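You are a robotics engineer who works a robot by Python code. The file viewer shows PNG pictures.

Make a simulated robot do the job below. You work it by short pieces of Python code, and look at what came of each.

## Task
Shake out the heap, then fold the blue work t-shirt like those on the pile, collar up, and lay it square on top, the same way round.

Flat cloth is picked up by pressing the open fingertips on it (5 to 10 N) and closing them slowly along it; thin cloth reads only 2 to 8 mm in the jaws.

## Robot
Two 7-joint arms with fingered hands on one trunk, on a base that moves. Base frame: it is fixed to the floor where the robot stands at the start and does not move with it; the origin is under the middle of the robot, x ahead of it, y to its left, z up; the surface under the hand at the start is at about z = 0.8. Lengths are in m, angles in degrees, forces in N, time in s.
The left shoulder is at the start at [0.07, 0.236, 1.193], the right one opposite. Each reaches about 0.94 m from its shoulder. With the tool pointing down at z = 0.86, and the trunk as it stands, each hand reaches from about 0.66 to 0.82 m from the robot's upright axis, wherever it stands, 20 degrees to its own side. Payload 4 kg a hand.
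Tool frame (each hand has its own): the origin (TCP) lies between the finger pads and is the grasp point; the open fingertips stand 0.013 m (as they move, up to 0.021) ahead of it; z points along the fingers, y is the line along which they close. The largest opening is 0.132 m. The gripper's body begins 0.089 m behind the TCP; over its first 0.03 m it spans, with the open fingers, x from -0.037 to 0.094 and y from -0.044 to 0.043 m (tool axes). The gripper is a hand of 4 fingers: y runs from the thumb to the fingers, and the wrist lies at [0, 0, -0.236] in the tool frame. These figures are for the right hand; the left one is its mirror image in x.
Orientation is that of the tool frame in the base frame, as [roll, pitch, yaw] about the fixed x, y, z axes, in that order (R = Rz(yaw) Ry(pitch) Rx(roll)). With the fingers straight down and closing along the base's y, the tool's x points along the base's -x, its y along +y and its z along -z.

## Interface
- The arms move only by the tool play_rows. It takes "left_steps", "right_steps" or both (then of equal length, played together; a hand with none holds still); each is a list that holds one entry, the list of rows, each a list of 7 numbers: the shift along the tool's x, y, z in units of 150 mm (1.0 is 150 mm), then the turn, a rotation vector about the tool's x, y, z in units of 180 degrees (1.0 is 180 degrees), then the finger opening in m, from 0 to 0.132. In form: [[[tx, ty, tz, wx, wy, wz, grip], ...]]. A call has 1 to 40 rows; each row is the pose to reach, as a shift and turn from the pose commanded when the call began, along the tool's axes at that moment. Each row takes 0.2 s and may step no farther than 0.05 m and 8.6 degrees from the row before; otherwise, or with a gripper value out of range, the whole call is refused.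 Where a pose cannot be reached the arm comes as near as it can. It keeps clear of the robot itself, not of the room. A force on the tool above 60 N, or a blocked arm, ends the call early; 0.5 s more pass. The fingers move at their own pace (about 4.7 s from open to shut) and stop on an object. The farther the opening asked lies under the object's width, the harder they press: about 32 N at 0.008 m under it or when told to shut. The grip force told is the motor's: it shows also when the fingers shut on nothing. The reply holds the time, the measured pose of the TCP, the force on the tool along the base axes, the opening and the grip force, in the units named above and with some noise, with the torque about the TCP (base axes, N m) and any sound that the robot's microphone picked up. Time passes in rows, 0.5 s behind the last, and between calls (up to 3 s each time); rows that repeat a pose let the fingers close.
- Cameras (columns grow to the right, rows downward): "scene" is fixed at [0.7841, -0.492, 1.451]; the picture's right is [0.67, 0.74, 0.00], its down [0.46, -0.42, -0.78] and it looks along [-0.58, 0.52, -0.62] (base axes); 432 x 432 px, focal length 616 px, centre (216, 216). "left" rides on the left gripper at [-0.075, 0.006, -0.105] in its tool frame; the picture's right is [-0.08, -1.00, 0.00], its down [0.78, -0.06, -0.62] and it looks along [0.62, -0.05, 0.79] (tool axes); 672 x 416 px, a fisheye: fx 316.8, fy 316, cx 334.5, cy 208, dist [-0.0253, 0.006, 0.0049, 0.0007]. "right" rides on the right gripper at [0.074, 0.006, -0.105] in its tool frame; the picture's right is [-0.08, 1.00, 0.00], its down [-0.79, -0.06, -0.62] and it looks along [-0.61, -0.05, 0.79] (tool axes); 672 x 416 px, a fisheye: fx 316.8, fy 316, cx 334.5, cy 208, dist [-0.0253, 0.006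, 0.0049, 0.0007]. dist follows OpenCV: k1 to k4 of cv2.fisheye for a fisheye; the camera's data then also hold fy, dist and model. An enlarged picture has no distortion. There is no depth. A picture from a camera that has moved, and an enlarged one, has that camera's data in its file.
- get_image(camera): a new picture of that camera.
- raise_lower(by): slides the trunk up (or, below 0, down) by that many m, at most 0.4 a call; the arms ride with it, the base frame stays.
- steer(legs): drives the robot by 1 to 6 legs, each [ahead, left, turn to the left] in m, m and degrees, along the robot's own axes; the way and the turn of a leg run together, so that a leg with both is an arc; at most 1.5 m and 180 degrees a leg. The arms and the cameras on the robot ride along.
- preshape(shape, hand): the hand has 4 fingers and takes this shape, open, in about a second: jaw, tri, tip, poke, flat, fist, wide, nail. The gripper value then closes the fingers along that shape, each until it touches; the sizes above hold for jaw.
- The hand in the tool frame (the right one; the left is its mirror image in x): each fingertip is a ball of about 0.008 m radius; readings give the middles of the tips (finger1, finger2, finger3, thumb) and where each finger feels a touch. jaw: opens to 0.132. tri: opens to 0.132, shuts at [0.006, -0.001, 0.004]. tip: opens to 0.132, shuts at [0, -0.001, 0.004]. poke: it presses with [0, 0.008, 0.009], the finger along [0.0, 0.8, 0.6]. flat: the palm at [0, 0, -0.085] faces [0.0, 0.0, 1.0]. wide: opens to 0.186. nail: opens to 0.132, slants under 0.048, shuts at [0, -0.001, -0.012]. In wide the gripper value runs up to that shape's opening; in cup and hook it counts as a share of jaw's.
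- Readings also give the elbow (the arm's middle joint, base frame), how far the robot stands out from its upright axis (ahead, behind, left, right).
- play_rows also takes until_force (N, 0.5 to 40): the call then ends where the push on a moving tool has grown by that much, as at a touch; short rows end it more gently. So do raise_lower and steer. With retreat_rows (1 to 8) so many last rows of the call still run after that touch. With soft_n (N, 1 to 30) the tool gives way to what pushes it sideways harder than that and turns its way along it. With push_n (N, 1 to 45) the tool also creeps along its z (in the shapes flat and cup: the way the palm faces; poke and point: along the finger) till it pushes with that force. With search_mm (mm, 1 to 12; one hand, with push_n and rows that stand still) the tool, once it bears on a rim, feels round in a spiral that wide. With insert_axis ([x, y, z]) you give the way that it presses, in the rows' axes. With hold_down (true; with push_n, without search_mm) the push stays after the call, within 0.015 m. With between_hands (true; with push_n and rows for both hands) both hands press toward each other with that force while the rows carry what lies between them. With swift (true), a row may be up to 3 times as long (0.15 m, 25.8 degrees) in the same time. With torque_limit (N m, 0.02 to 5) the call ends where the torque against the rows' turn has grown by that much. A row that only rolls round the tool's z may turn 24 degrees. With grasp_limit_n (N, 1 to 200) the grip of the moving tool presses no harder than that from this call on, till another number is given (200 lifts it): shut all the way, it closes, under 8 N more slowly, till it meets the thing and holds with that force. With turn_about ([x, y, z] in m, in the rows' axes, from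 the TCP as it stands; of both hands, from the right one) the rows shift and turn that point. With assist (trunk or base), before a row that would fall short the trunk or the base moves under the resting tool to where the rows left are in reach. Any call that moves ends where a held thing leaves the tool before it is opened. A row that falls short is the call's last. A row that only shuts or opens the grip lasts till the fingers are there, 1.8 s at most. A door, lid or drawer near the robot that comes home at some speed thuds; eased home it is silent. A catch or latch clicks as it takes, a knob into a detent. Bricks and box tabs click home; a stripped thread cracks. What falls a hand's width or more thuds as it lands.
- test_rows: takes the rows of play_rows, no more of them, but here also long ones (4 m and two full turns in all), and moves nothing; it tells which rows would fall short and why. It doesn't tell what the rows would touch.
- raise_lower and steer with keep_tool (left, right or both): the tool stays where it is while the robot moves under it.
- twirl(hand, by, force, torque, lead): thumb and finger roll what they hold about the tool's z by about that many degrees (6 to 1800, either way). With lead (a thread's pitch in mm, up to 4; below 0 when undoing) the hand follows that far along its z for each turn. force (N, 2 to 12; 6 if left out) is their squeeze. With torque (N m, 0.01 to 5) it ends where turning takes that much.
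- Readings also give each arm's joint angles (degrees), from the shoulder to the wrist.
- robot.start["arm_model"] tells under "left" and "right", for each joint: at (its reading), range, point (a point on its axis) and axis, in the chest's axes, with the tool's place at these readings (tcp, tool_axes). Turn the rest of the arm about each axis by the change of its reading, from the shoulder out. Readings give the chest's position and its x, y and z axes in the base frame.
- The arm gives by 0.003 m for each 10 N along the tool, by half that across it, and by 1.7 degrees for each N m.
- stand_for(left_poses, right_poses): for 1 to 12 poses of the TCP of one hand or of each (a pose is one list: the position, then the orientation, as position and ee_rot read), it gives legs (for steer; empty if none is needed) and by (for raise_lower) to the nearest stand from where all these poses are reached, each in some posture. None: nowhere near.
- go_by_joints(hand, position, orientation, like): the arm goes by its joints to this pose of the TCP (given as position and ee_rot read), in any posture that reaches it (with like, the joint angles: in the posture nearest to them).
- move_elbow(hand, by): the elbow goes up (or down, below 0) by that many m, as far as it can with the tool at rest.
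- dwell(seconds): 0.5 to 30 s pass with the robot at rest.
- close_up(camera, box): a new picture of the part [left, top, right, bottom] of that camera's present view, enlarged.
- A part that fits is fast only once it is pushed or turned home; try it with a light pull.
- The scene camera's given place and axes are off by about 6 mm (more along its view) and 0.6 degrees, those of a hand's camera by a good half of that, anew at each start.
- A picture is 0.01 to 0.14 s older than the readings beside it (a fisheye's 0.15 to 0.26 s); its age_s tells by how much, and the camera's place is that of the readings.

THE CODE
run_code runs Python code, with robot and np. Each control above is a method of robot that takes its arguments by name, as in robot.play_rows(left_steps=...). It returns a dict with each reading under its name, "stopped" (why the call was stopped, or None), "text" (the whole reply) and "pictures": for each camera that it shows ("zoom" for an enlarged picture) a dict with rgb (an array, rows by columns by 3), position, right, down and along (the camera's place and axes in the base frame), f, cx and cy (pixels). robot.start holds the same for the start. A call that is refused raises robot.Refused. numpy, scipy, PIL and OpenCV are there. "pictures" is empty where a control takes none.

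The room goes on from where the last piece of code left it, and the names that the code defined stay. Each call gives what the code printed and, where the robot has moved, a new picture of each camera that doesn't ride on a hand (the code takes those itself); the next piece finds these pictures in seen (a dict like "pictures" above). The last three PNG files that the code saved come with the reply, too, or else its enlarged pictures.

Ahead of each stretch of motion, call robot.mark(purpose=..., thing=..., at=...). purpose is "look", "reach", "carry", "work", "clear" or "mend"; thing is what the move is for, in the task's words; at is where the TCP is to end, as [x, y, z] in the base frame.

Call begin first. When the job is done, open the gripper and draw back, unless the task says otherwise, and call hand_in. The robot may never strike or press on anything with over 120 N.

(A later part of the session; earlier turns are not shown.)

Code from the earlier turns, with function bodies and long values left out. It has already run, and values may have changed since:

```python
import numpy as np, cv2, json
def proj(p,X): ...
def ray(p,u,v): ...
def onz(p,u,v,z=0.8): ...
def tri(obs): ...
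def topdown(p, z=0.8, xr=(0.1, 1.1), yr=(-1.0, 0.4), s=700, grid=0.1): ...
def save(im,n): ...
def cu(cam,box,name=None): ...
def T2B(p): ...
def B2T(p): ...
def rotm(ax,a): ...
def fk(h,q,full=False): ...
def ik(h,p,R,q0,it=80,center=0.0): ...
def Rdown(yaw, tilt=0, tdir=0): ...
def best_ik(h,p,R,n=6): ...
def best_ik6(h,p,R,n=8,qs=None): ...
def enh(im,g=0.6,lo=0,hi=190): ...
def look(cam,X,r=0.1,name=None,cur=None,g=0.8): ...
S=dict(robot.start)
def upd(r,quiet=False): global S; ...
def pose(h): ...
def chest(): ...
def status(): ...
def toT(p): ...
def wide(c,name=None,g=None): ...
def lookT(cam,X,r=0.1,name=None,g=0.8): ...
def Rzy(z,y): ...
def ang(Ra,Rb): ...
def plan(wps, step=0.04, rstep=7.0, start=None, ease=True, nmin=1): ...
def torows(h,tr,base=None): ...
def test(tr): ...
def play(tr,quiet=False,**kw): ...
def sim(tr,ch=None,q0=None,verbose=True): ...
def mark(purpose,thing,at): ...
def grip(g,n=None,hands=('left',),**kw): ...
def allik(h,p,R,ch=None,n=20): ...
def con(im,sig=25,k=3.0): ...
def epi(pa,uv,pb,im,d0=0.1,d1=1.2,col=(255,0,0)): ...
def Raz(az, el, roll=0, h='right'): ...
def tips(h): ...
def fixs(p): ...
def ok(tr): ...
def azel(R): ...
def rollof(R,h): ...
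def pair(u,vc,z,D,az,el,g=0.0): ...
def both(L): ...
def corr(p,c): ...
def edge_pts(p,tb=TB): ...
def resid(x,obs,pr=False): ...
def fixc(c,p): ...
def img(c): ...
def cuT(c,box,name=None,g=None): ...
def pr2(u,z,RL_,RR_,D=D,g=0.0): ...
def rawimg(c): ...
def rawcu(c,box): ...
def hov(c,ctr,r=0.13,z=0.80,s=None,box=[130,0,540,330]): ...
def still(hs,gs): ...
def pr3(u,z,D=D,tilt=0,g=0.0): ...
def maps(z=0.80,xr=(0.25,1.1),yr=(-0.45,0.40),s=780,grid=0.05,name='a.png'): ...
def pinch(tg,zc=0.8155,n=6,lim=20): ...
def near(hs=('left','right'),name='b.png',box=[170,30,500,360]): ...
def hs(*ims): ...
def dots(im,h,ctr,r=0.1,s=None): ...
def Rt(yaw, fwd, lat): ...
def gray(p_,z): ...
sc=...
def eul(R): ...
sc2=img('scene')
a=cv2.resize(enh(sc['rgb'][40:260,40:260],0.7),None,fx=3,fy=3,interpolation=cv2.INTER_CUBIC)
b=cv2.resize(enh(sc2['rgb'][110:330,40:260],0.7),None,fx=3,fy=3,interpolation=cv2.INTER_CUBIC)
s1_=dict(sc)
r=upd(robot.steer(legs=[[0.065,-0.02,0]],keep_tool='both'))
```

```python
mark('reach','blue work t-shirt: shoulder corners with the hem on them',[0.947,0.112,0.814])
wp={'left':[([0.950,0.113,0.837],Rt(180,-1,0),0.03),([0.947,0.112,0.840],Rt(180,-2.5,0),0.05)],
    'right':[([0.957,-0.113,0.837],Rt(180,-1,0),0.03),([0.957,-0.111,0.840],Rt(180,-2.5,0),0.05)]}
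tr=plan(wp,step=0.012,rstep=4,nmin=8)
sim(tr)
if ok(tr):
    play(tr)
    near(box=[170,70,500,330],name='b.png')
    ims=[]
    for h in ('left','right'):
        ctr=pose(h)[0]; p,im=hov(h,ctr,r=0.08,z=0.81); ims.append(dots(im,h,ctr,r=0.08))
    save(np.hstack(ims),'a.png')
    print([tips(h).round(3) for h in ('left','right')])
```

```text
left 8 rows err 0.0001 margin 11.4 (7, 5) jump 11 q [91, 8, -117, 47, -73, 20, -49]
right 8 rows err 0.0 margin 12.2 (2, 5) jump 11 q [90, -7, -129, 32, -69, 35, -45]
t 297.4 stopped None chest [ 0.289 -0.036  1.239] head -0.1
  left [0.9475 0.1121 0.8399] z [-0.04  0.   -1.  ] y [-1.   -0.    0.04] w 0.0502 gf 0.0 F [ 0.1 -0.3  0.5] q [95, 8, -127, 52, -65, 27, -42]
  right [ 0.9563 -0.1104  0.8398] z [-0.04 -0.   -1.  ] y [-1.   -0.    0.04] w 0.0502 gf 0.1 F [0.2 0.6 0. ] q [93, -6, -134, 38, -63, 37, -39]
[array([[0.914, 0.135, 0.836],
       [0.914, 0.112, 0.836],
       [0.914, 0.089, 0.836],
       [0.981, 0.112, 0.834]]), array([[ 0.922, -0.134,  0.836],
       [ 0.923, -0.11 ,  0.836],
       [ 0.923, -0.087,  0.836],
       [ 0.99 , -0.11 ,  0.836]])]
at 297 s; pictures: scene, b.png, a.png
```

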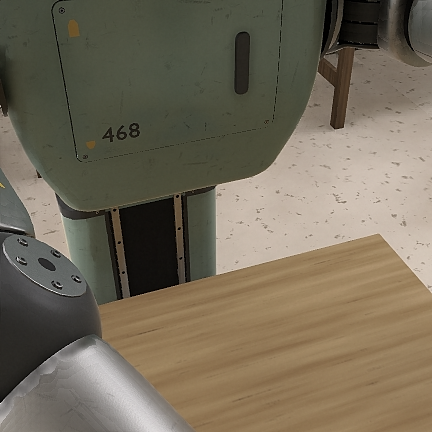

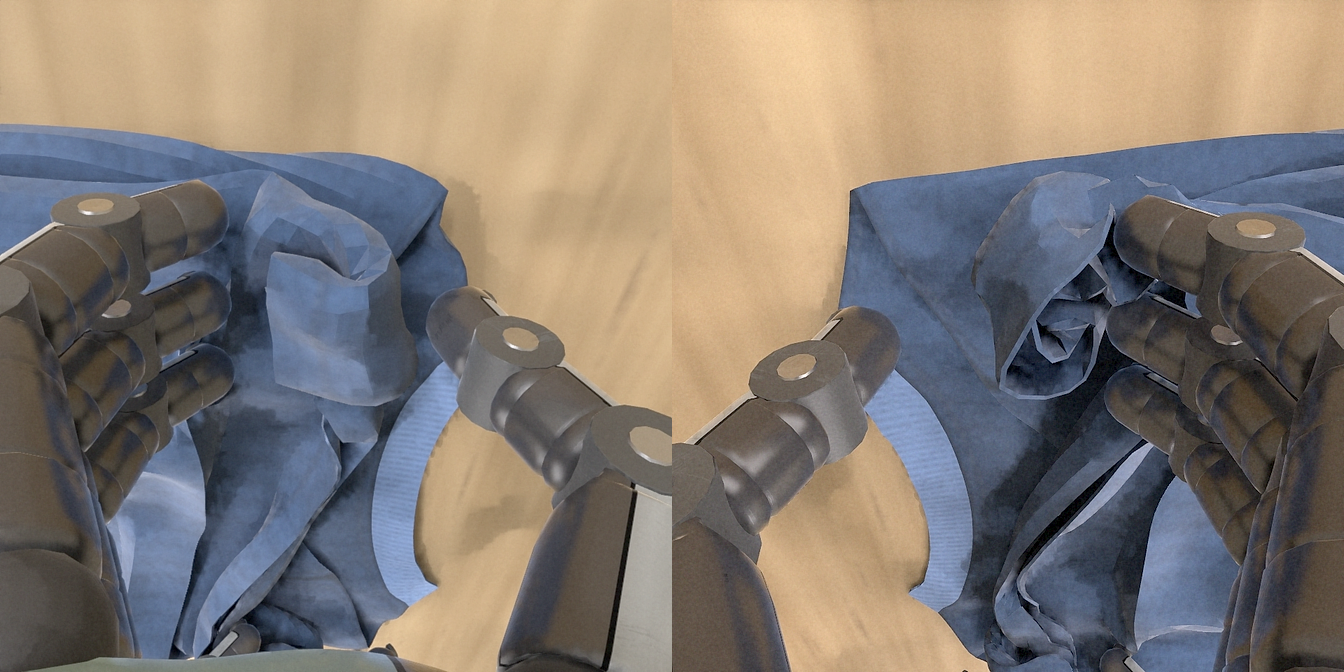

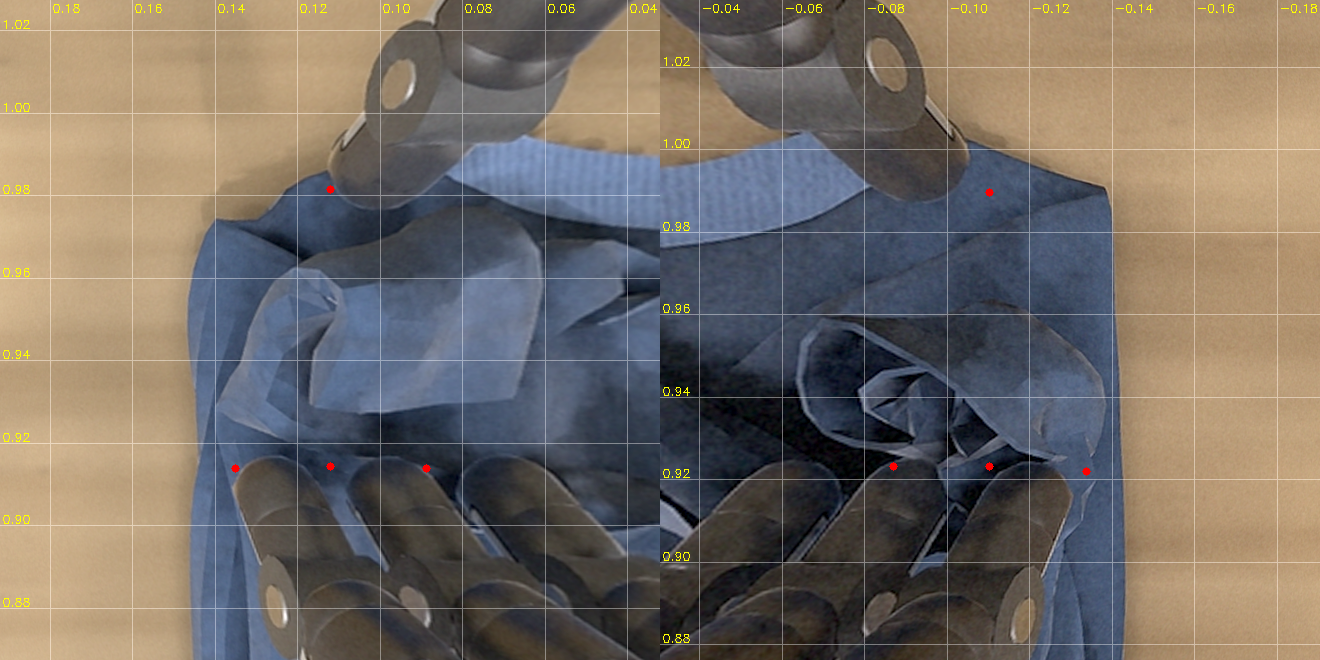

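```python
def byF(F,R,g=0.05): return np.array(F)-R@np.array([0,g/2+0.008,0.005])
wp={}
for h,v,u0 in (('left',0.112,0.0),('right',-0.111,0.003)):
    L=[]
    for (u,z,t) in ((0.928,0.831,2),(0.96,0.830,10),(0.992,0.829,17)):
        R=Rt(180,t,0); L.append((byF([u+u0,v,z],R),R,0.05))
    wp[h]=L
tr=plan(wp,step=0.012,rstep=4)
sim(tr); print(wp['left'][-1][0])
if ok(tr):
    mark('work','blue work t-shirt: smooth the curled hem corners flat',wp['left'][-1][0])
    play(tr)
    near(box=[120,40,540,360],name='b.png')
    W=maps(z=0.81,xr=(0.8,1.1),yr=(-0.2,0.2),s=1600,name='c.png')
```

```text
left 8 rows err 0.0001 margin 12.8 (0, 5) jump 11 q [84, 16, -97, 52, -66, -10, -54]
right 8 rows err 0.0 margin 12.9 (1, 5) jump 11 q [83, 4, -94, 41, -67, -11, -55]
[1.0220962  0.112      0.84342979]
t 299.5 stopped None chest [ 0.289 -0.036  1.239] head -0.1
  left [1.0214 0.1119 0.8431] z [ 0.29 -0.   -0.96] y [-0.96 -0.   -0.29] w 0.0499 gf 0.1 F [ 0.2  0.3 -0.1] q [95, 13, -124, 58, -52, 7, -38]
  right [ 1.0249 -0.112   0.8432] z [ 0.29  0.   -0.96] y [-0.96  0.   -0.29] w 0.0504 gf 0.1 F [-0.   0.3 -0.1] q [94, 1, -127, 50, -52, 12, -33]
at 300 s; pictures: scene, b.png, c.png
```

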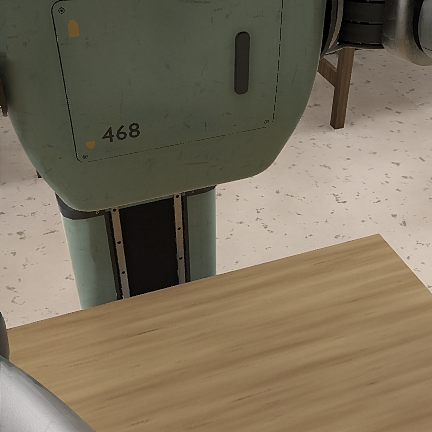

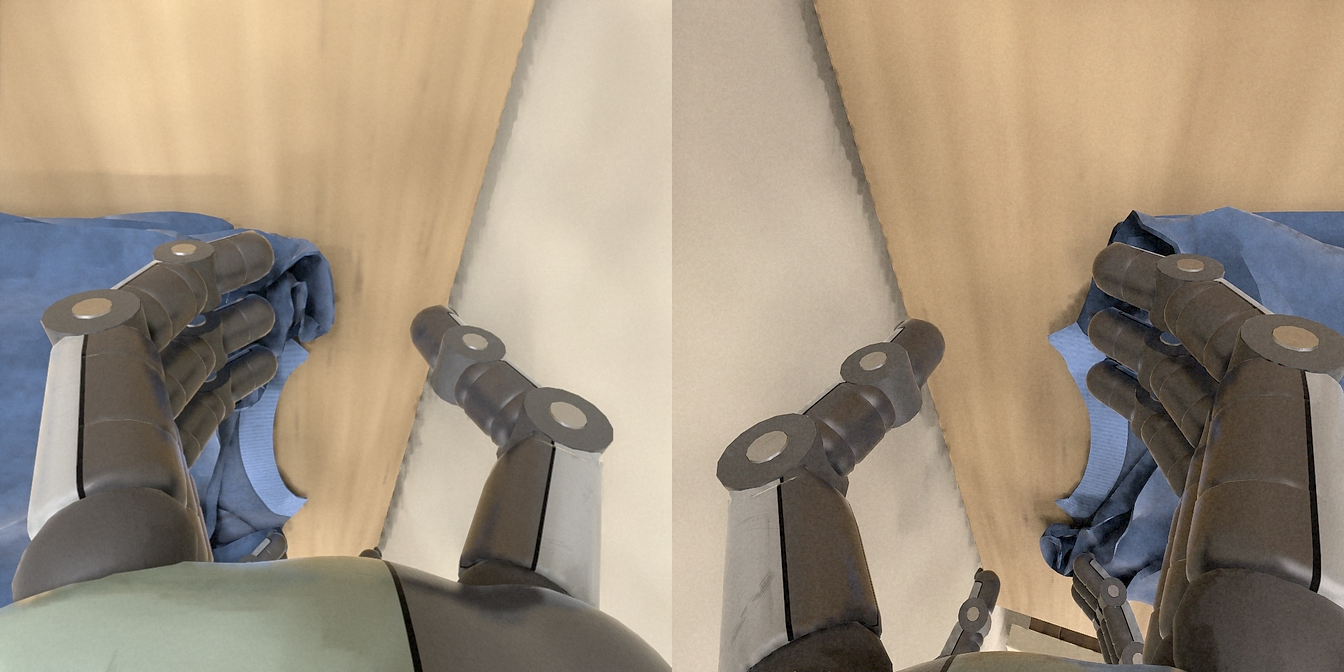

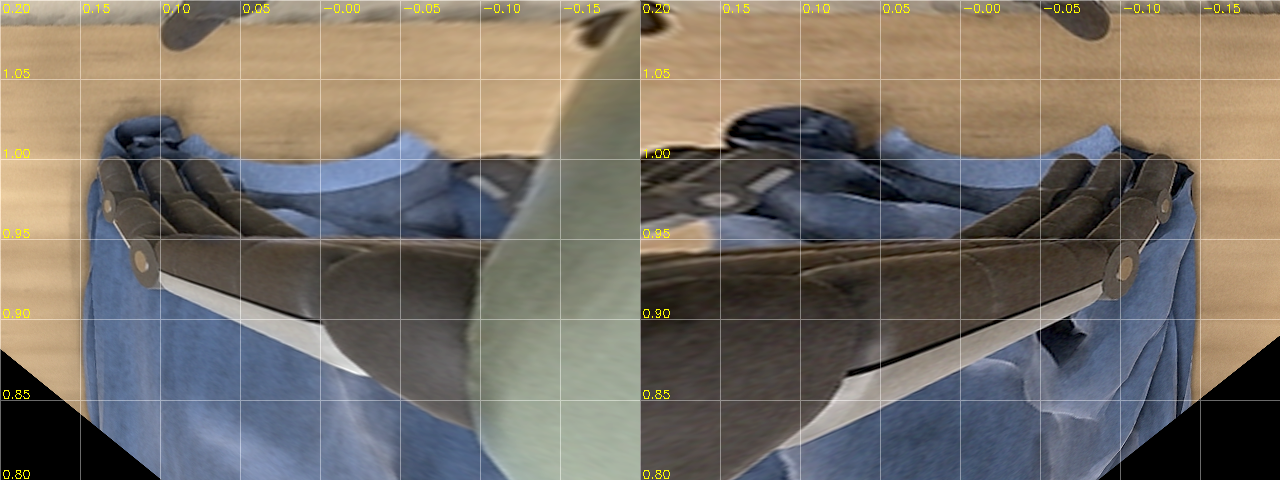

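```python
wp={h:[([1.018,v,0.868],Rt(180,14,0),0.05),([0.95,v+dv,0.915],Rt(180,2,0),0.05)] for h,v,dv in (('left',0.112,0.0),('right',-0.112,0.0))}
tr=plan(wp,step=0.03,rstep=6)
sim(tr)
if ok(tr):
    mark('reach','blue work t-shirt: shoulder corners with the hem on them',[0.95,0.112,0.814])
    play(tr)
    near(box=[150,40,520,330],name='b.png')
    W=maps(z=0.815,xr=(0.6,1.1),yr=(-0.22,0.22),s=1500,name='c.png')
```

```text
left 5 rows err 0.0001 margin 11.9 (3, 5) jump 19 q [101, 14, -117, 62, -72, 19, -41]
right 5 rows err 0.0 margin 11.2 (2, 5) jump 21 q [100, 4, -118, 55, -72, 22, -38]
t 301.1 stopped None chest [ 0.289 -0.036  1.239] head -0.1
  left [0.9503 0.1121 0.9154] z [ 0.04  0.   -1.  ] y [-1.    0.   -0.04] w 0.0499 gf 0.0 F [ 0.1 -0.4  0.4] q [103, 14, -121, 64, -69, 21, -39]
  right [ 0.9507 -0.1122  0.9152] z [ 0.03 -0.   -1.  ] y [-1.   -0.   -0.03] w 0.0504 gf 0.1 F [ 0.5  0.4 -0.1] q [102, 3, -123, 57, -68, 26, -34]
at 301 s; pictures: scene, b.png, c.png
```

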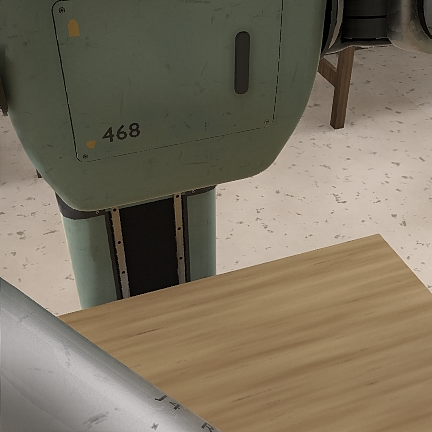

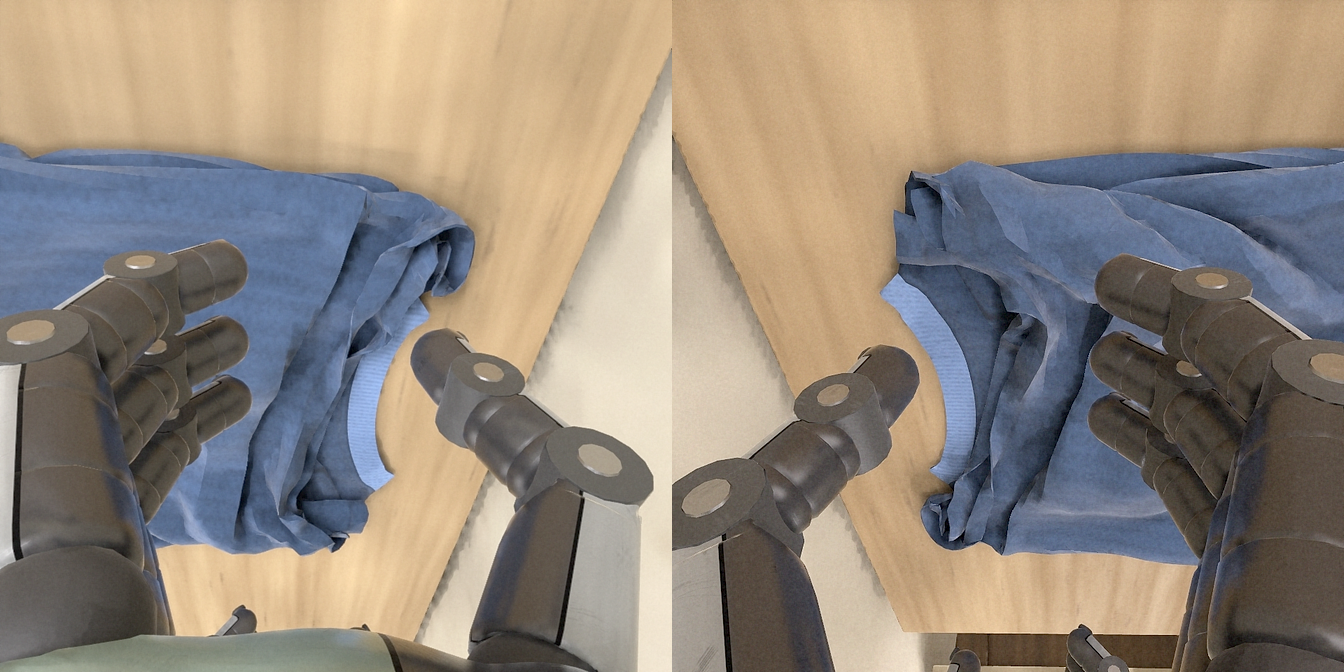

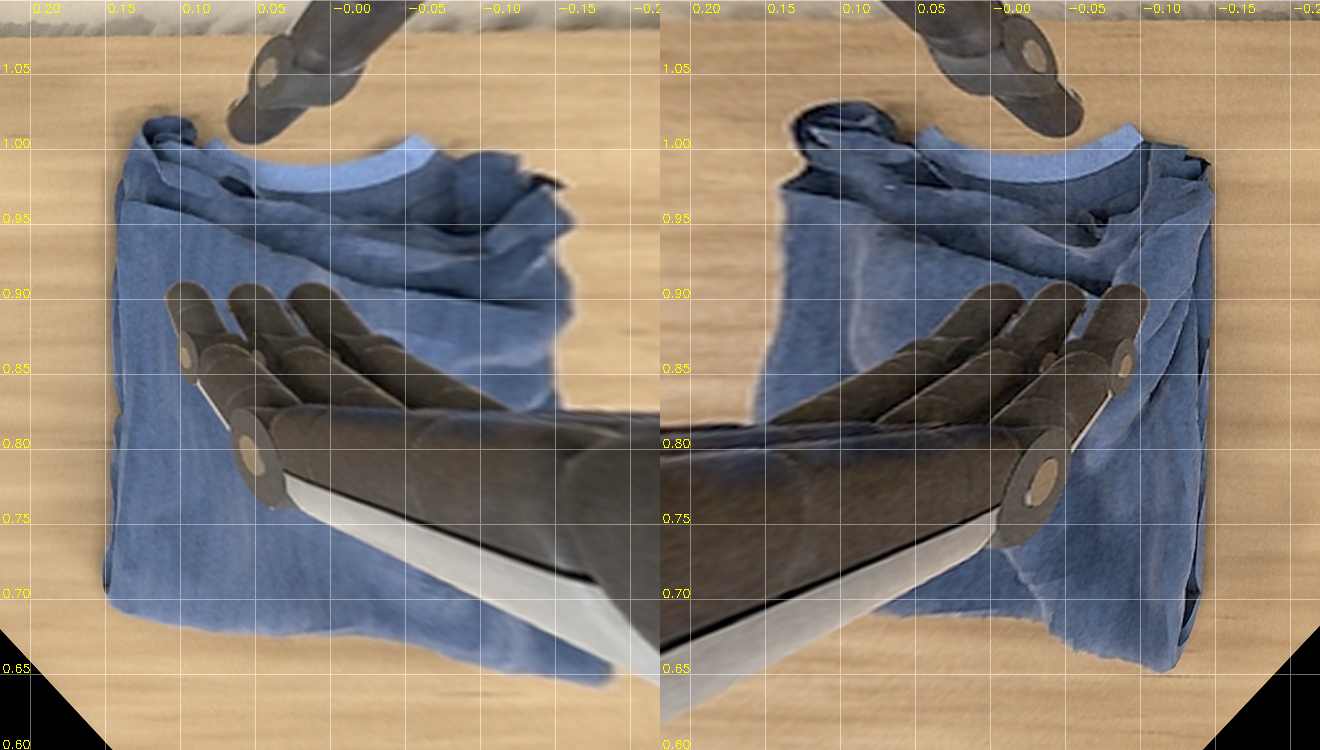

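```python
zl=cuT('left',[270,110,430,270]); zr=cuT('right',[250,105,410,265])
save(np.hstack([enh(zl['rgb'],0.6,hi=170),enh(zr['rgb'],0.6,hi=170)]),'a.png')
zl2=cuT('left',[260,200,400,340]); zr2=cuT('right',[270,200,410,340])
save(np.hstack([enh(zl2['rgb'],0.6,hi=170),enh(zr2['rgb'],0.6,hi=170)]),'b.png')
```

```text
at 301 s; pictures: a.png, b.png
```

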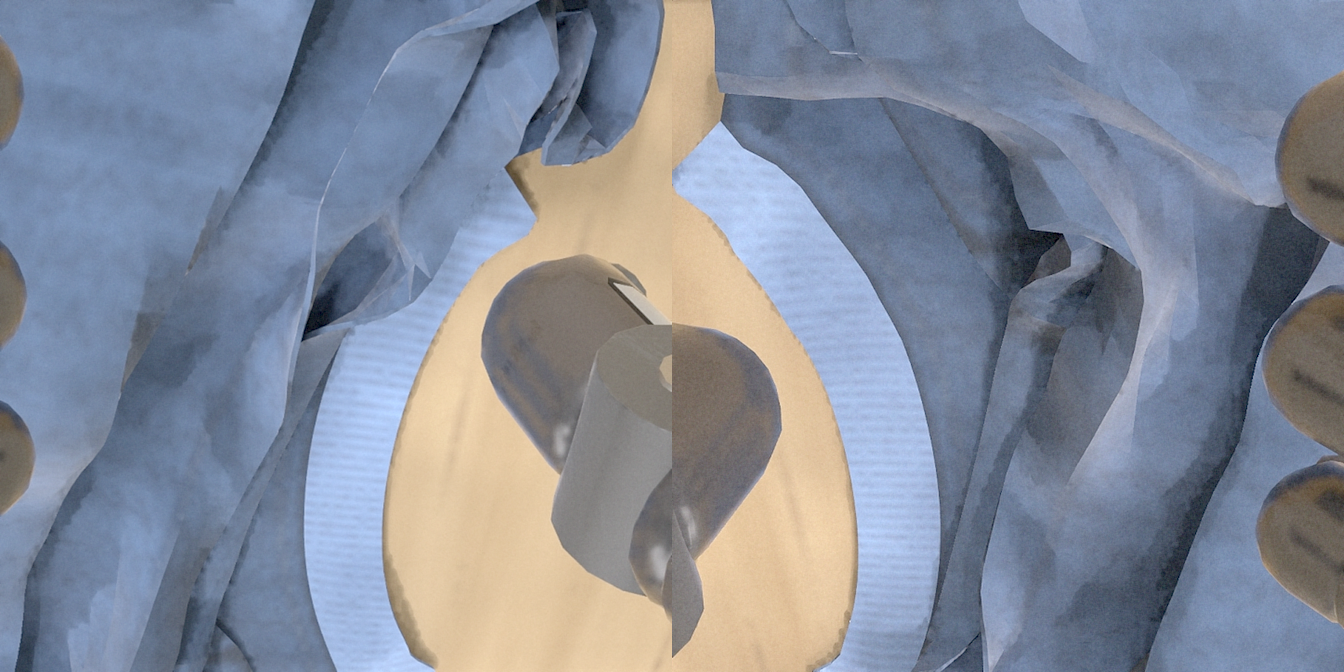

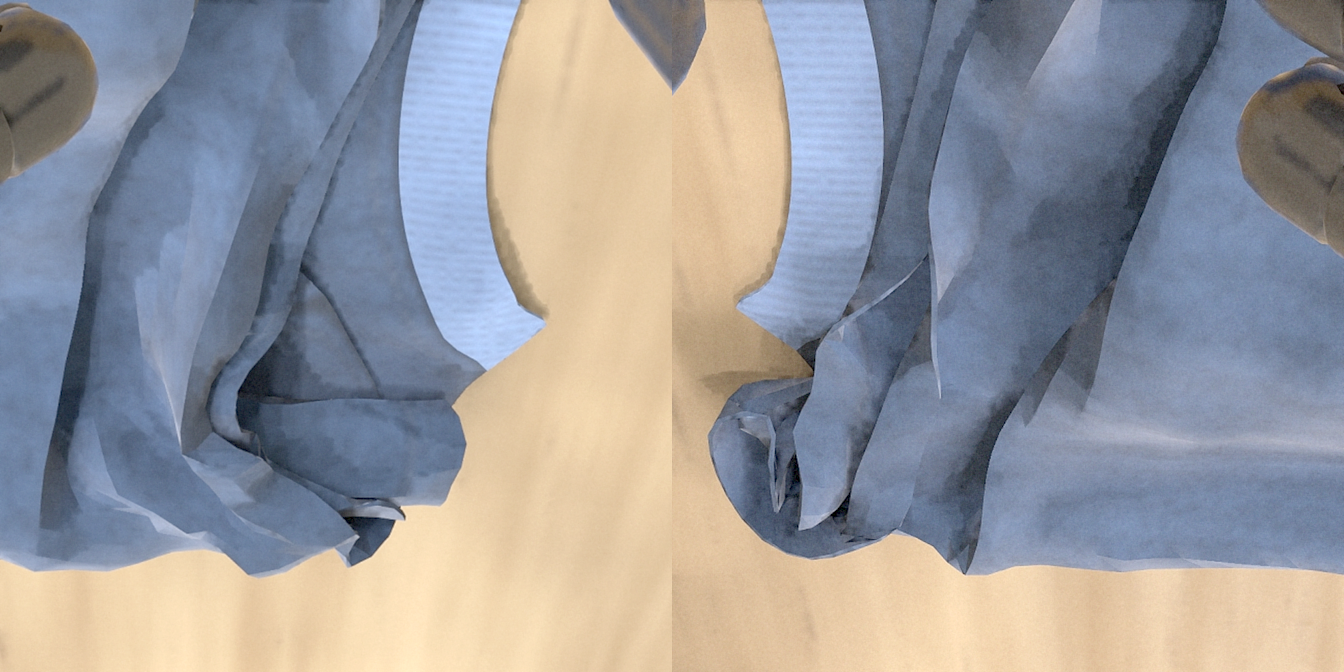

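```python
Rg=Rt(195,10,0); g=0.038
P=byF([0.994,0.113,0.815],Rg,g); print(P, P+Rg@np.array([0,-g/2-0.01,0.004]))
wp={'left':[(P+[-0.008,0,0.04],Rg,g),(P+[0,0,0.018],Rg,g)]}
tr=plan(wp,step=0.025,rstep=6)
sim(tr)
tr2=plan({'left':wp['left']+[(P,Rg,g)]},step=0.025)
if ok(tr2):
    mark('mend','blue work t-shirt: left hem corner that lies past the shoulder',P)
    play(tr)
    ctr=pose('left')[0]; p,im=hov('left',ctr,r=0.08,z=0.82); dots(im,'left',ctr,r=0.08)
    save(hs(im,enh(cuT('left',[220,70,470,300])['rgb'],0.7)),'a.png')
```

```text
[1.01881554 0.11998811 0.82445278] [1.04709642 0.12749387 0.82537776]
left 6 rows err 0.0001 margin 12.7 (0, 5) jump 6 q [86, 8, -104, 37, -69, 4, -44]
t 302.7 stopped None chest [ 0.289 -0.036  1.239] head -0.1
  left [1.0187 0.1203 0.8421] z [ 0.18 -0.   -0.98] y [-0.95 -0.26 -0.17] w 0.038 gf 0.1 F [ 0.3 -0.4  0.1] q [92, 8, -122, 45, -60, 16, -31]
  right [ 0.9505 -0.1119  0.9151] z [ 0.03 -0.   -1.  ] y [-1.   -0.   -0.03] w 0.0504 gf 0.1 F [ 0.2  0.6 -0.5] q [102, 3, -123, 57, -68, 26, -34]
at 303 s; pictures: scene, a.png
```

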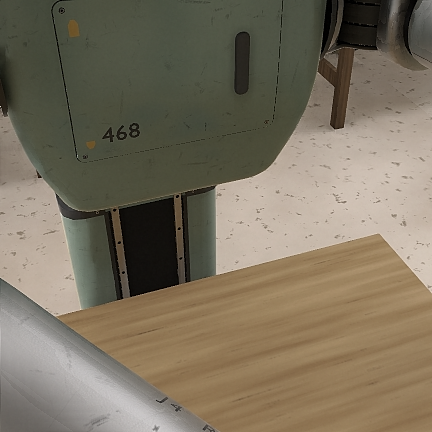

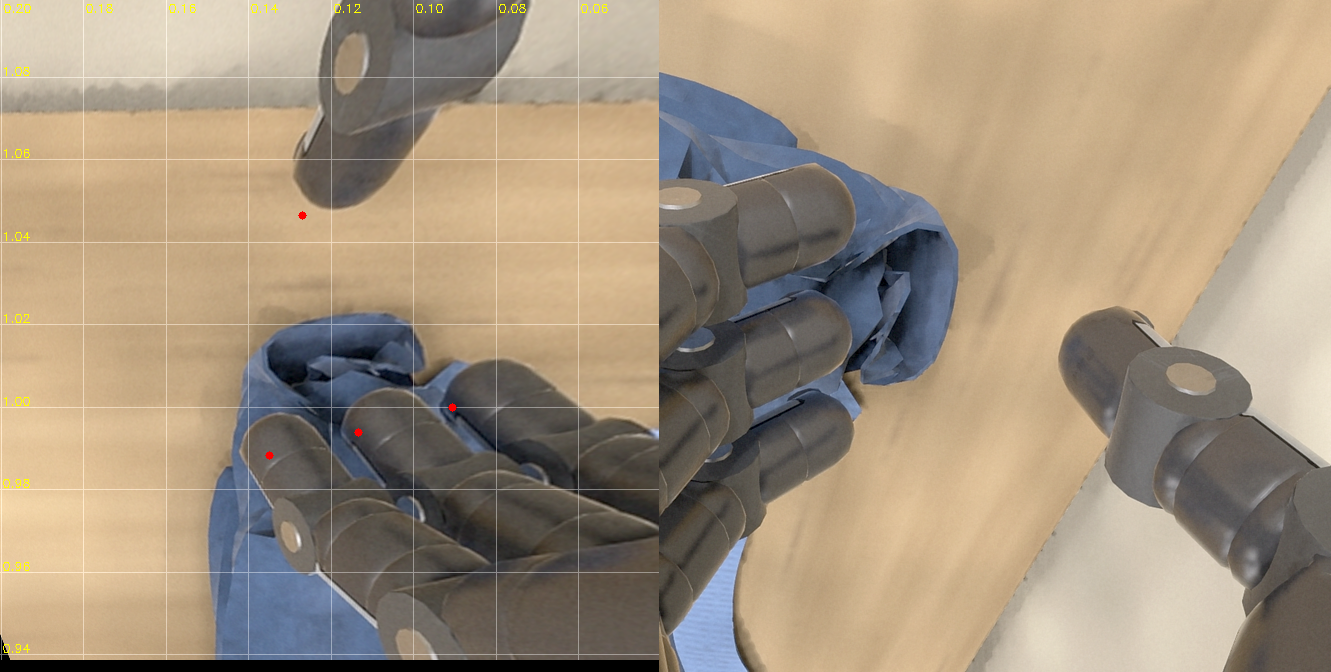

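```python
P0=P+np.array([0,0.002,-0.005])
tr=plan({'left':[(P0,Rg,None)]},step=0.012)
play(tr,True,until_force=4)
p0,_=pose('left'); yv=Rg[:,1].copy(); yv[2]=0
rows=[]
for k,gg in enumerate([0.038,0.032,0.026,0.020,0.014,0.008,0.002,0,0]):
    rows.append((p0+yv*min(k,6)/6*0.008,Rg,gg))
play({'left':rows},push_n=2.5,grasp_limit_n=14)
print(S['left_fingertips'])
p1,_=pose('left')
tr=plan({'left':[(p1+[-0.006,0,0.025],Rg,None)]},step=0.012)
play(tr)
save(hs(enh(cuT('left',[220,70,470,300])['rgb'],0.7),enh(cuT('right',[220,260,320,350])['rgb'],0.7)),'a.png')
```

```text
t 308.2 stopped None chest [ 0.289 -0.036  1.239] head -0.1
  left [1.0121 0.1194 0.8201] z [ 0.17  0.   -0.98] y [-0.95 -0.26 -0.17] w 0.0 gf 13.8 F [ 0.5 -0.5  2.2] q [90, 9, -121, 46, -58, 14, -31]
  right [ 0.9504 -0.1121  0.9151] z [ 0.03 -0.   -1.  ] y [-1.   -0.   -0.03] w 0.0504 gf 0.1 F [ 0.1  0.5 -0.4] q [102, 3, -123, 57, -68, 26, -34]
[[-0.0234, -0.0062, 0.0015], [-0.0004, 0.0068, 0.009], [0.0226, -0.007, 0.0016], [0.0001, -0.0031, 0.0023]]
t 309.5 stopped None chest [ 0.289 -0.036  1.239] head -0.1
  left [1.0057 0.12   0.8436] z [ 0.18  0.01 -0.98] y [-0.95 -0.26 -0.17] w 0.0 gf 14.2 F [ 0.1 -0.5  0. ] q [93, 11, -120, 52, -60, 12, -29]
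  right [ 0.9504 -0.1121  0.9151] z [ 0.03 -0.   -1.  ] y [-1.   -0.   -0.03] w 0.0504 gf 0.0 F [ 0.3  0.4 -0.3] q [102, 3, -123, 57, -68, 26, -34]
at 310 s; pictures: scene, a.png
```

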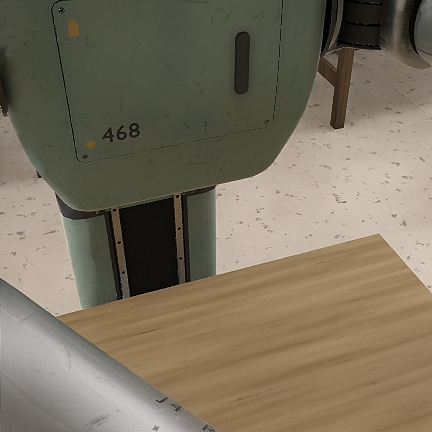

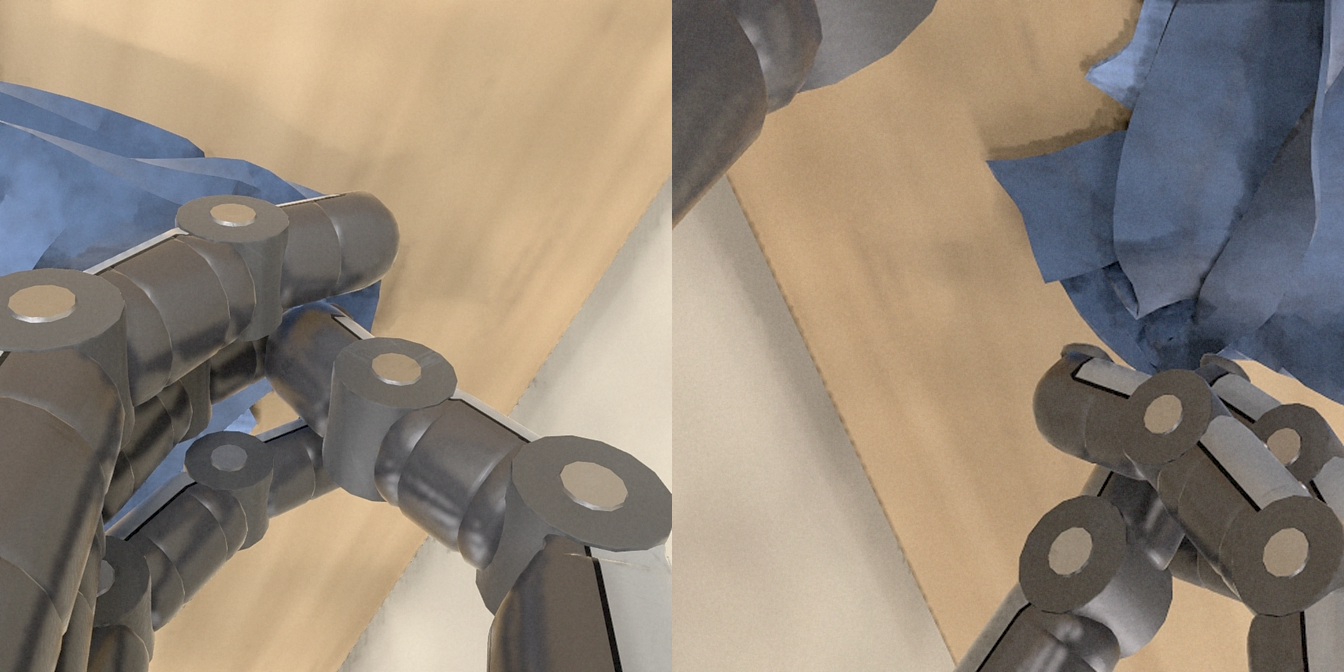

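```python
p1,_=pose('left')
tr=plan({'left':[(p1+[-0.002,0,0.0],Rt(190,7,0),0.042)]},step=0.012,nmin=7)
sim(tr)
if ok(tr):
    play(tr)
    ctr=pose('left')[0]; p,im=hov('left',ctr,r=0.08,z=0.805); dots(im,'left',ctr,r=0.08)
    zr=cuT('right',[220,250,330,345])
    im2=enh(topdown(zr,z=0.805,xr=(ctr[0]-0.08,ctr[0]+0.08),yr=(ctr[1]-0.1,ctr[1]+0.06),s=330/0.08,grid=0.02),0.7)
    save(hs(im,im2),'a.png'); save(hs(enh(cuT('left',[220,70,470,300])['rgb'],0.7),enh(zr['rgb'],0.7)),'b.png')
```

```text
left 7 rows err 0.0001 margin 13.0 (6, 5) jump 13 q [87, 8, -107, 38, -71, 8, -47]
t 312.9 stopped None chest [ 0.289 -0.036  1.239] head -0.1
  left [1.0043 0.12   0.8434] z [ 0.12 -0.   -0.99] y [-0.98 -0.17 -0.11] w 0.0413 gf 0.1 F [ 0.3 -0.7  0.1] q [92, 8, -123, 45, -62, 20, -36]
  right [ 0.9505 -0.112   0.9151] z [ 0.03 -0.   -1.  ] y [-1.   -0.   -0.03] w 0.0504 gf 0.0 F [ 0.3  0.4 -0.2] q [102, 3, -123, 57, -68, 26, -34]
at 313 s; pictures: scene, a.png, b.png
```

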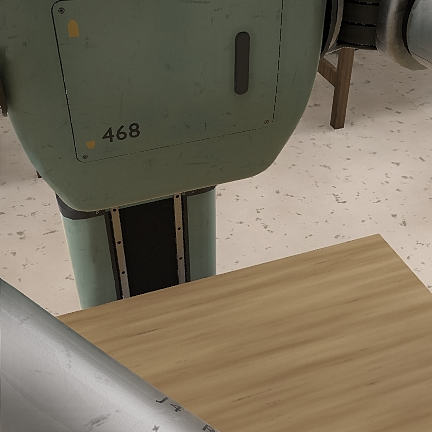

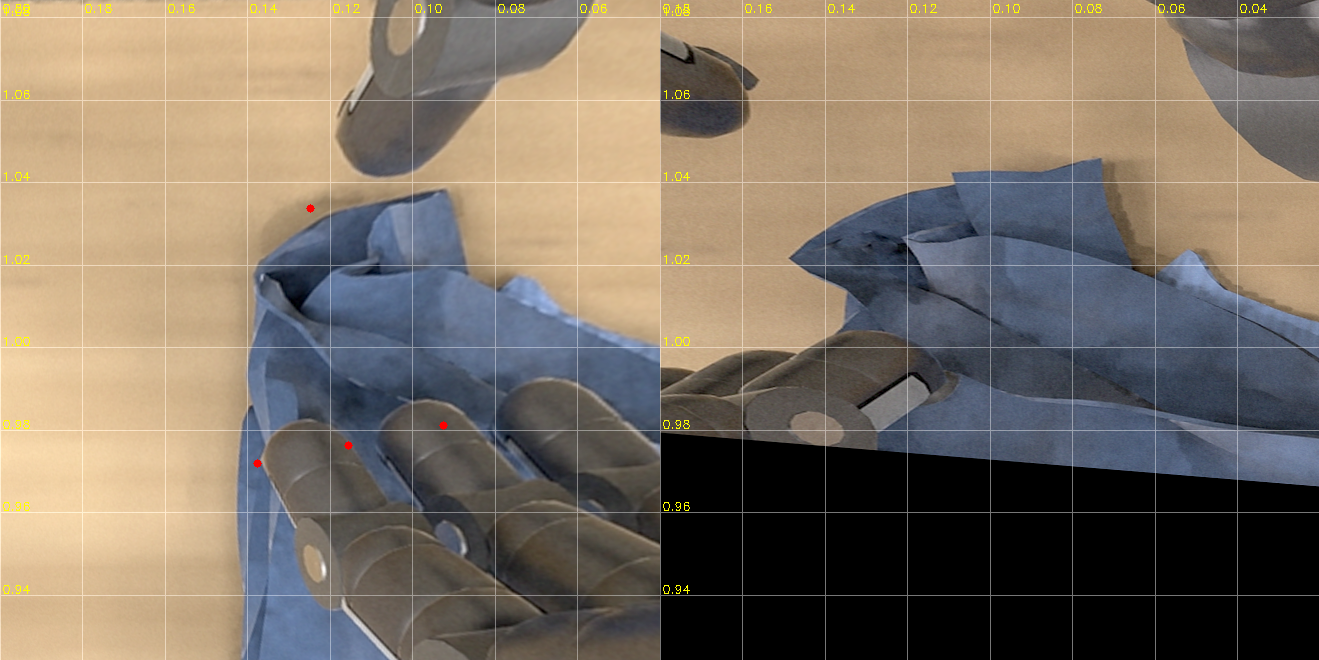

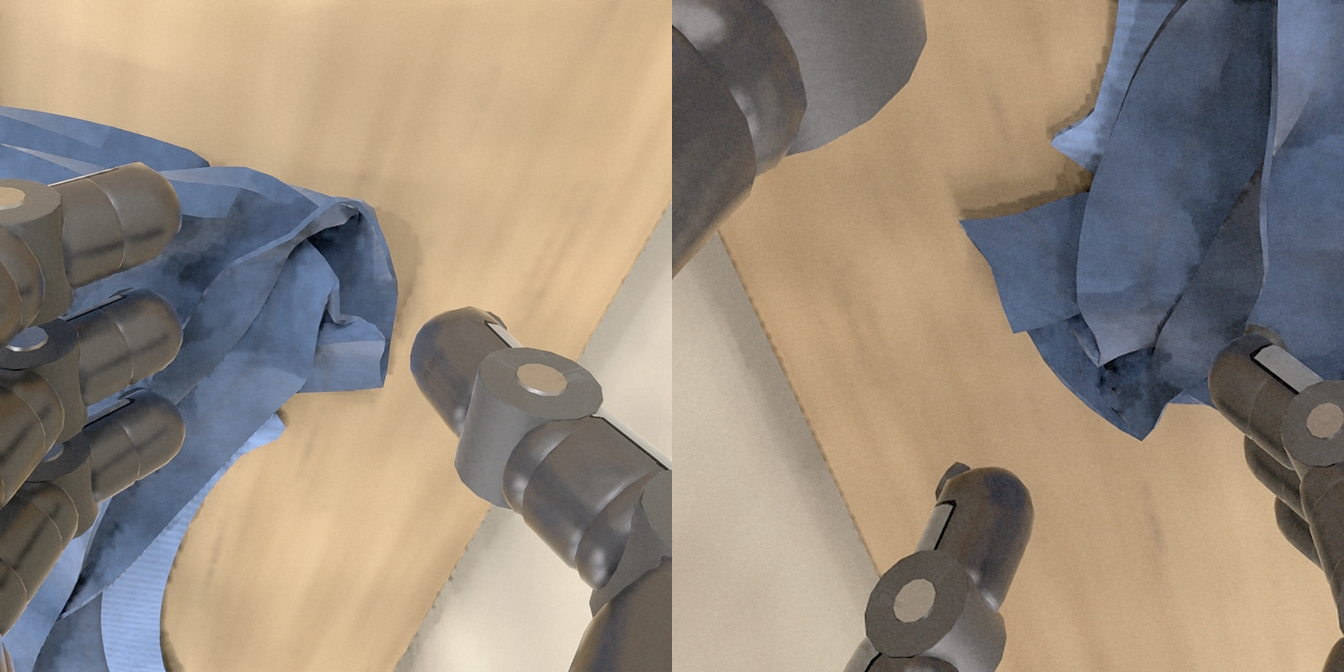

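```python
Rg=Rt(180,0,0); g=0.043
P=np.array([0.9955,0.113,0.8165])
tr=plan({'left':[(P+[0,0,0.014],Rg,g),(P,Rg,g)]},step=0.012,rstep=4)
sim(tr)
good=ok(plan({'left':[(P+[0,0,0.014],Rg,g),(P-[0,0,0.006],Rg,g)]},step=0.012,rstep=4)); print(good)
def pinch_rows(hs_,g0,shift):
    gs=[g0,g0,g0]+list(np.arange(g0-0.005,0.002,-0.005))+[0.0,0.0]; out={}
    for h in hs_:
        p0,R=pose(h); yv=R[:,1].copy(); yv[2]=0; yv/=np.linalg.norm(yv)
        out[h]=[(p0+yv*shift*min(1,(g0-gg)/(g0-0.01)),R,float(gg)) for gg in gs]
    return out
if good:
    mark('mend','blue work t-shirt: left hem corner that lies past the shoulder',P)
    play(tr,until_force=8)
    play(pinch_rows(['left'],g,0.014),push_n=6,grasp_limit_n=15)
    print(S['left_fingertips'])
    save(hs(enh(cuT('left',[220,70,470,300])['rgb'],0.7),enh(cuT('right',[240,240,350,335])['rgb'],0.7)),'a.png')
```

```text
left 6 rows err 0.0 margin 5.2 (5, 3) jump 13 q [87, -4, -142, 26, -58, 43, -46]
True
t 314.8 stopped None chest [ 0.288 -0.036  1.239] head -0.1
  left [0.9955 0.1118 0.8207] z [ 0. -0. -1.] y [-1. -0. -0.] w 0.0426 gf 0.1 F [-0.6 -0.   7. ] q [87, -4, -140, 25, -61, 42, -48]
  right [ 0.9501 -0.1121  0.9151] z [ 0.03 -0.   -1.  ] y [-1.   -0.   -0.03] w 0.0504 gf 0.0 F [-0.   0.3 -0.8] q [102, 3, -123, 57, -68, 26, -34]
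t 317.8 stopped None chest [ 0.289 -0.036  1.239] head -0.1
  left [0.9817 0.1116 0.8197] z [ 0. -0. -1.] y [-1. -0. -0.] w 0.0112 gf 15.0 F [ 0.8 -0.8  6.8] q [89, 1, -130, 35, -63, 31, -48]
  right [ 0.9503 -0.1123  0.9151] z [ 0.03 -0.   -1.  ] y [-1.   -0.   -0.03] w 0.0504 gf 0.0 F [-0.   0.1 -0.4] q [102, 3, -123, 57, -68, 26, -34]
[[-0.0225, 0.0091, 0.003], [0.0001, 0.0128, 0.0041], [0.024, 0.008, 0.0028], [0.0008, -0.008, 0.0008]]
at 318 s; pictures: scene, a.png
```

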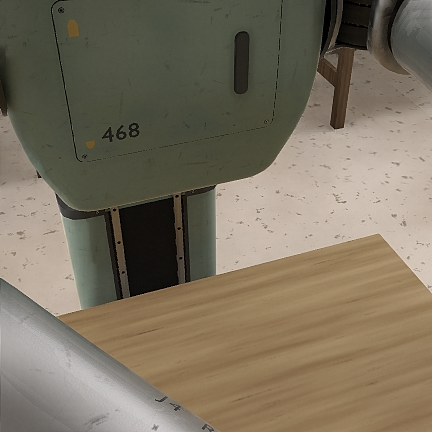

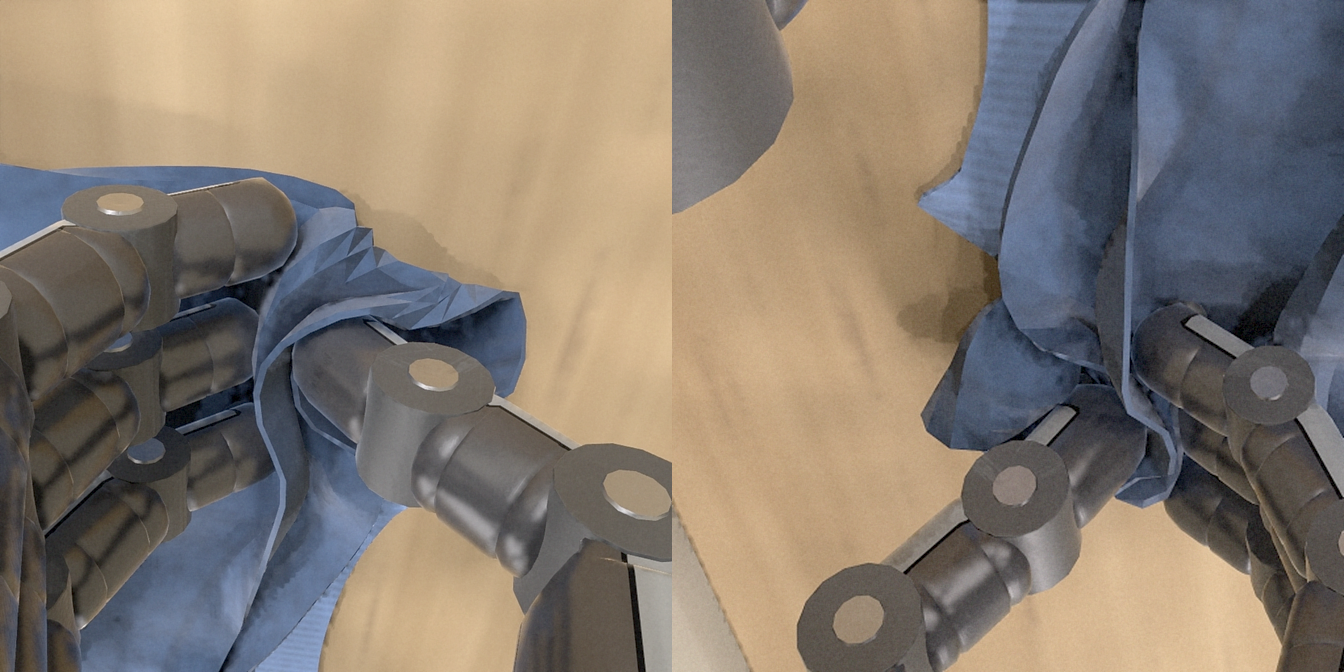

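```python
tr=plan({'left':[([0.978,0.112,0.845],Rt(180,2,0),None),([0.95,0.112,0.875],Rt(180,2,0),None),([0.915,0.112,0.885],Rt(180,0,0),None)]},step=0.02,rstep=4)
sim(tr)
if ok(tr):
    play(tr)
    save(hs(enh(cuT('left',[200,70,500,320])['rgb'],0.7),enh(cuT('right',[260,220,410,380])['rgb'],0.7)),'a.png')
    W=maps(z=0.81,xr=(0.6,1.1),yr=(-0.22,0.22),s=1500,name='c.png')
```

```text
left 7 rows err 0.0001 margin 11.6 (2, 5) jump 10 q [99, 18, -116, 70, -71, 15, -37]
t 319.7 stopped None chest [ 0.289 -0.036  1.239] head -0.1
  left [0.9145 0.1125 0.8826] z [ 0.  0. -1.] y [-1.  0. -0.] w 0.0081 gf 15.0 F [ 0.2 -0.6  0.1] q [100, 18, -117, 71, -70, 16, -36]
  right [ 0.9506 -0.1122  0.915 ] z [ 0.03 -0.   -1.  ] y [-1.   -0.   -0.03] w 0.0504 gf 0.1 F [ 0.1  0.  -0.6] q [102, 3, -123, 57, -68, 26, -34]
at 320 s; pictures: scene, a.png, c.png
```

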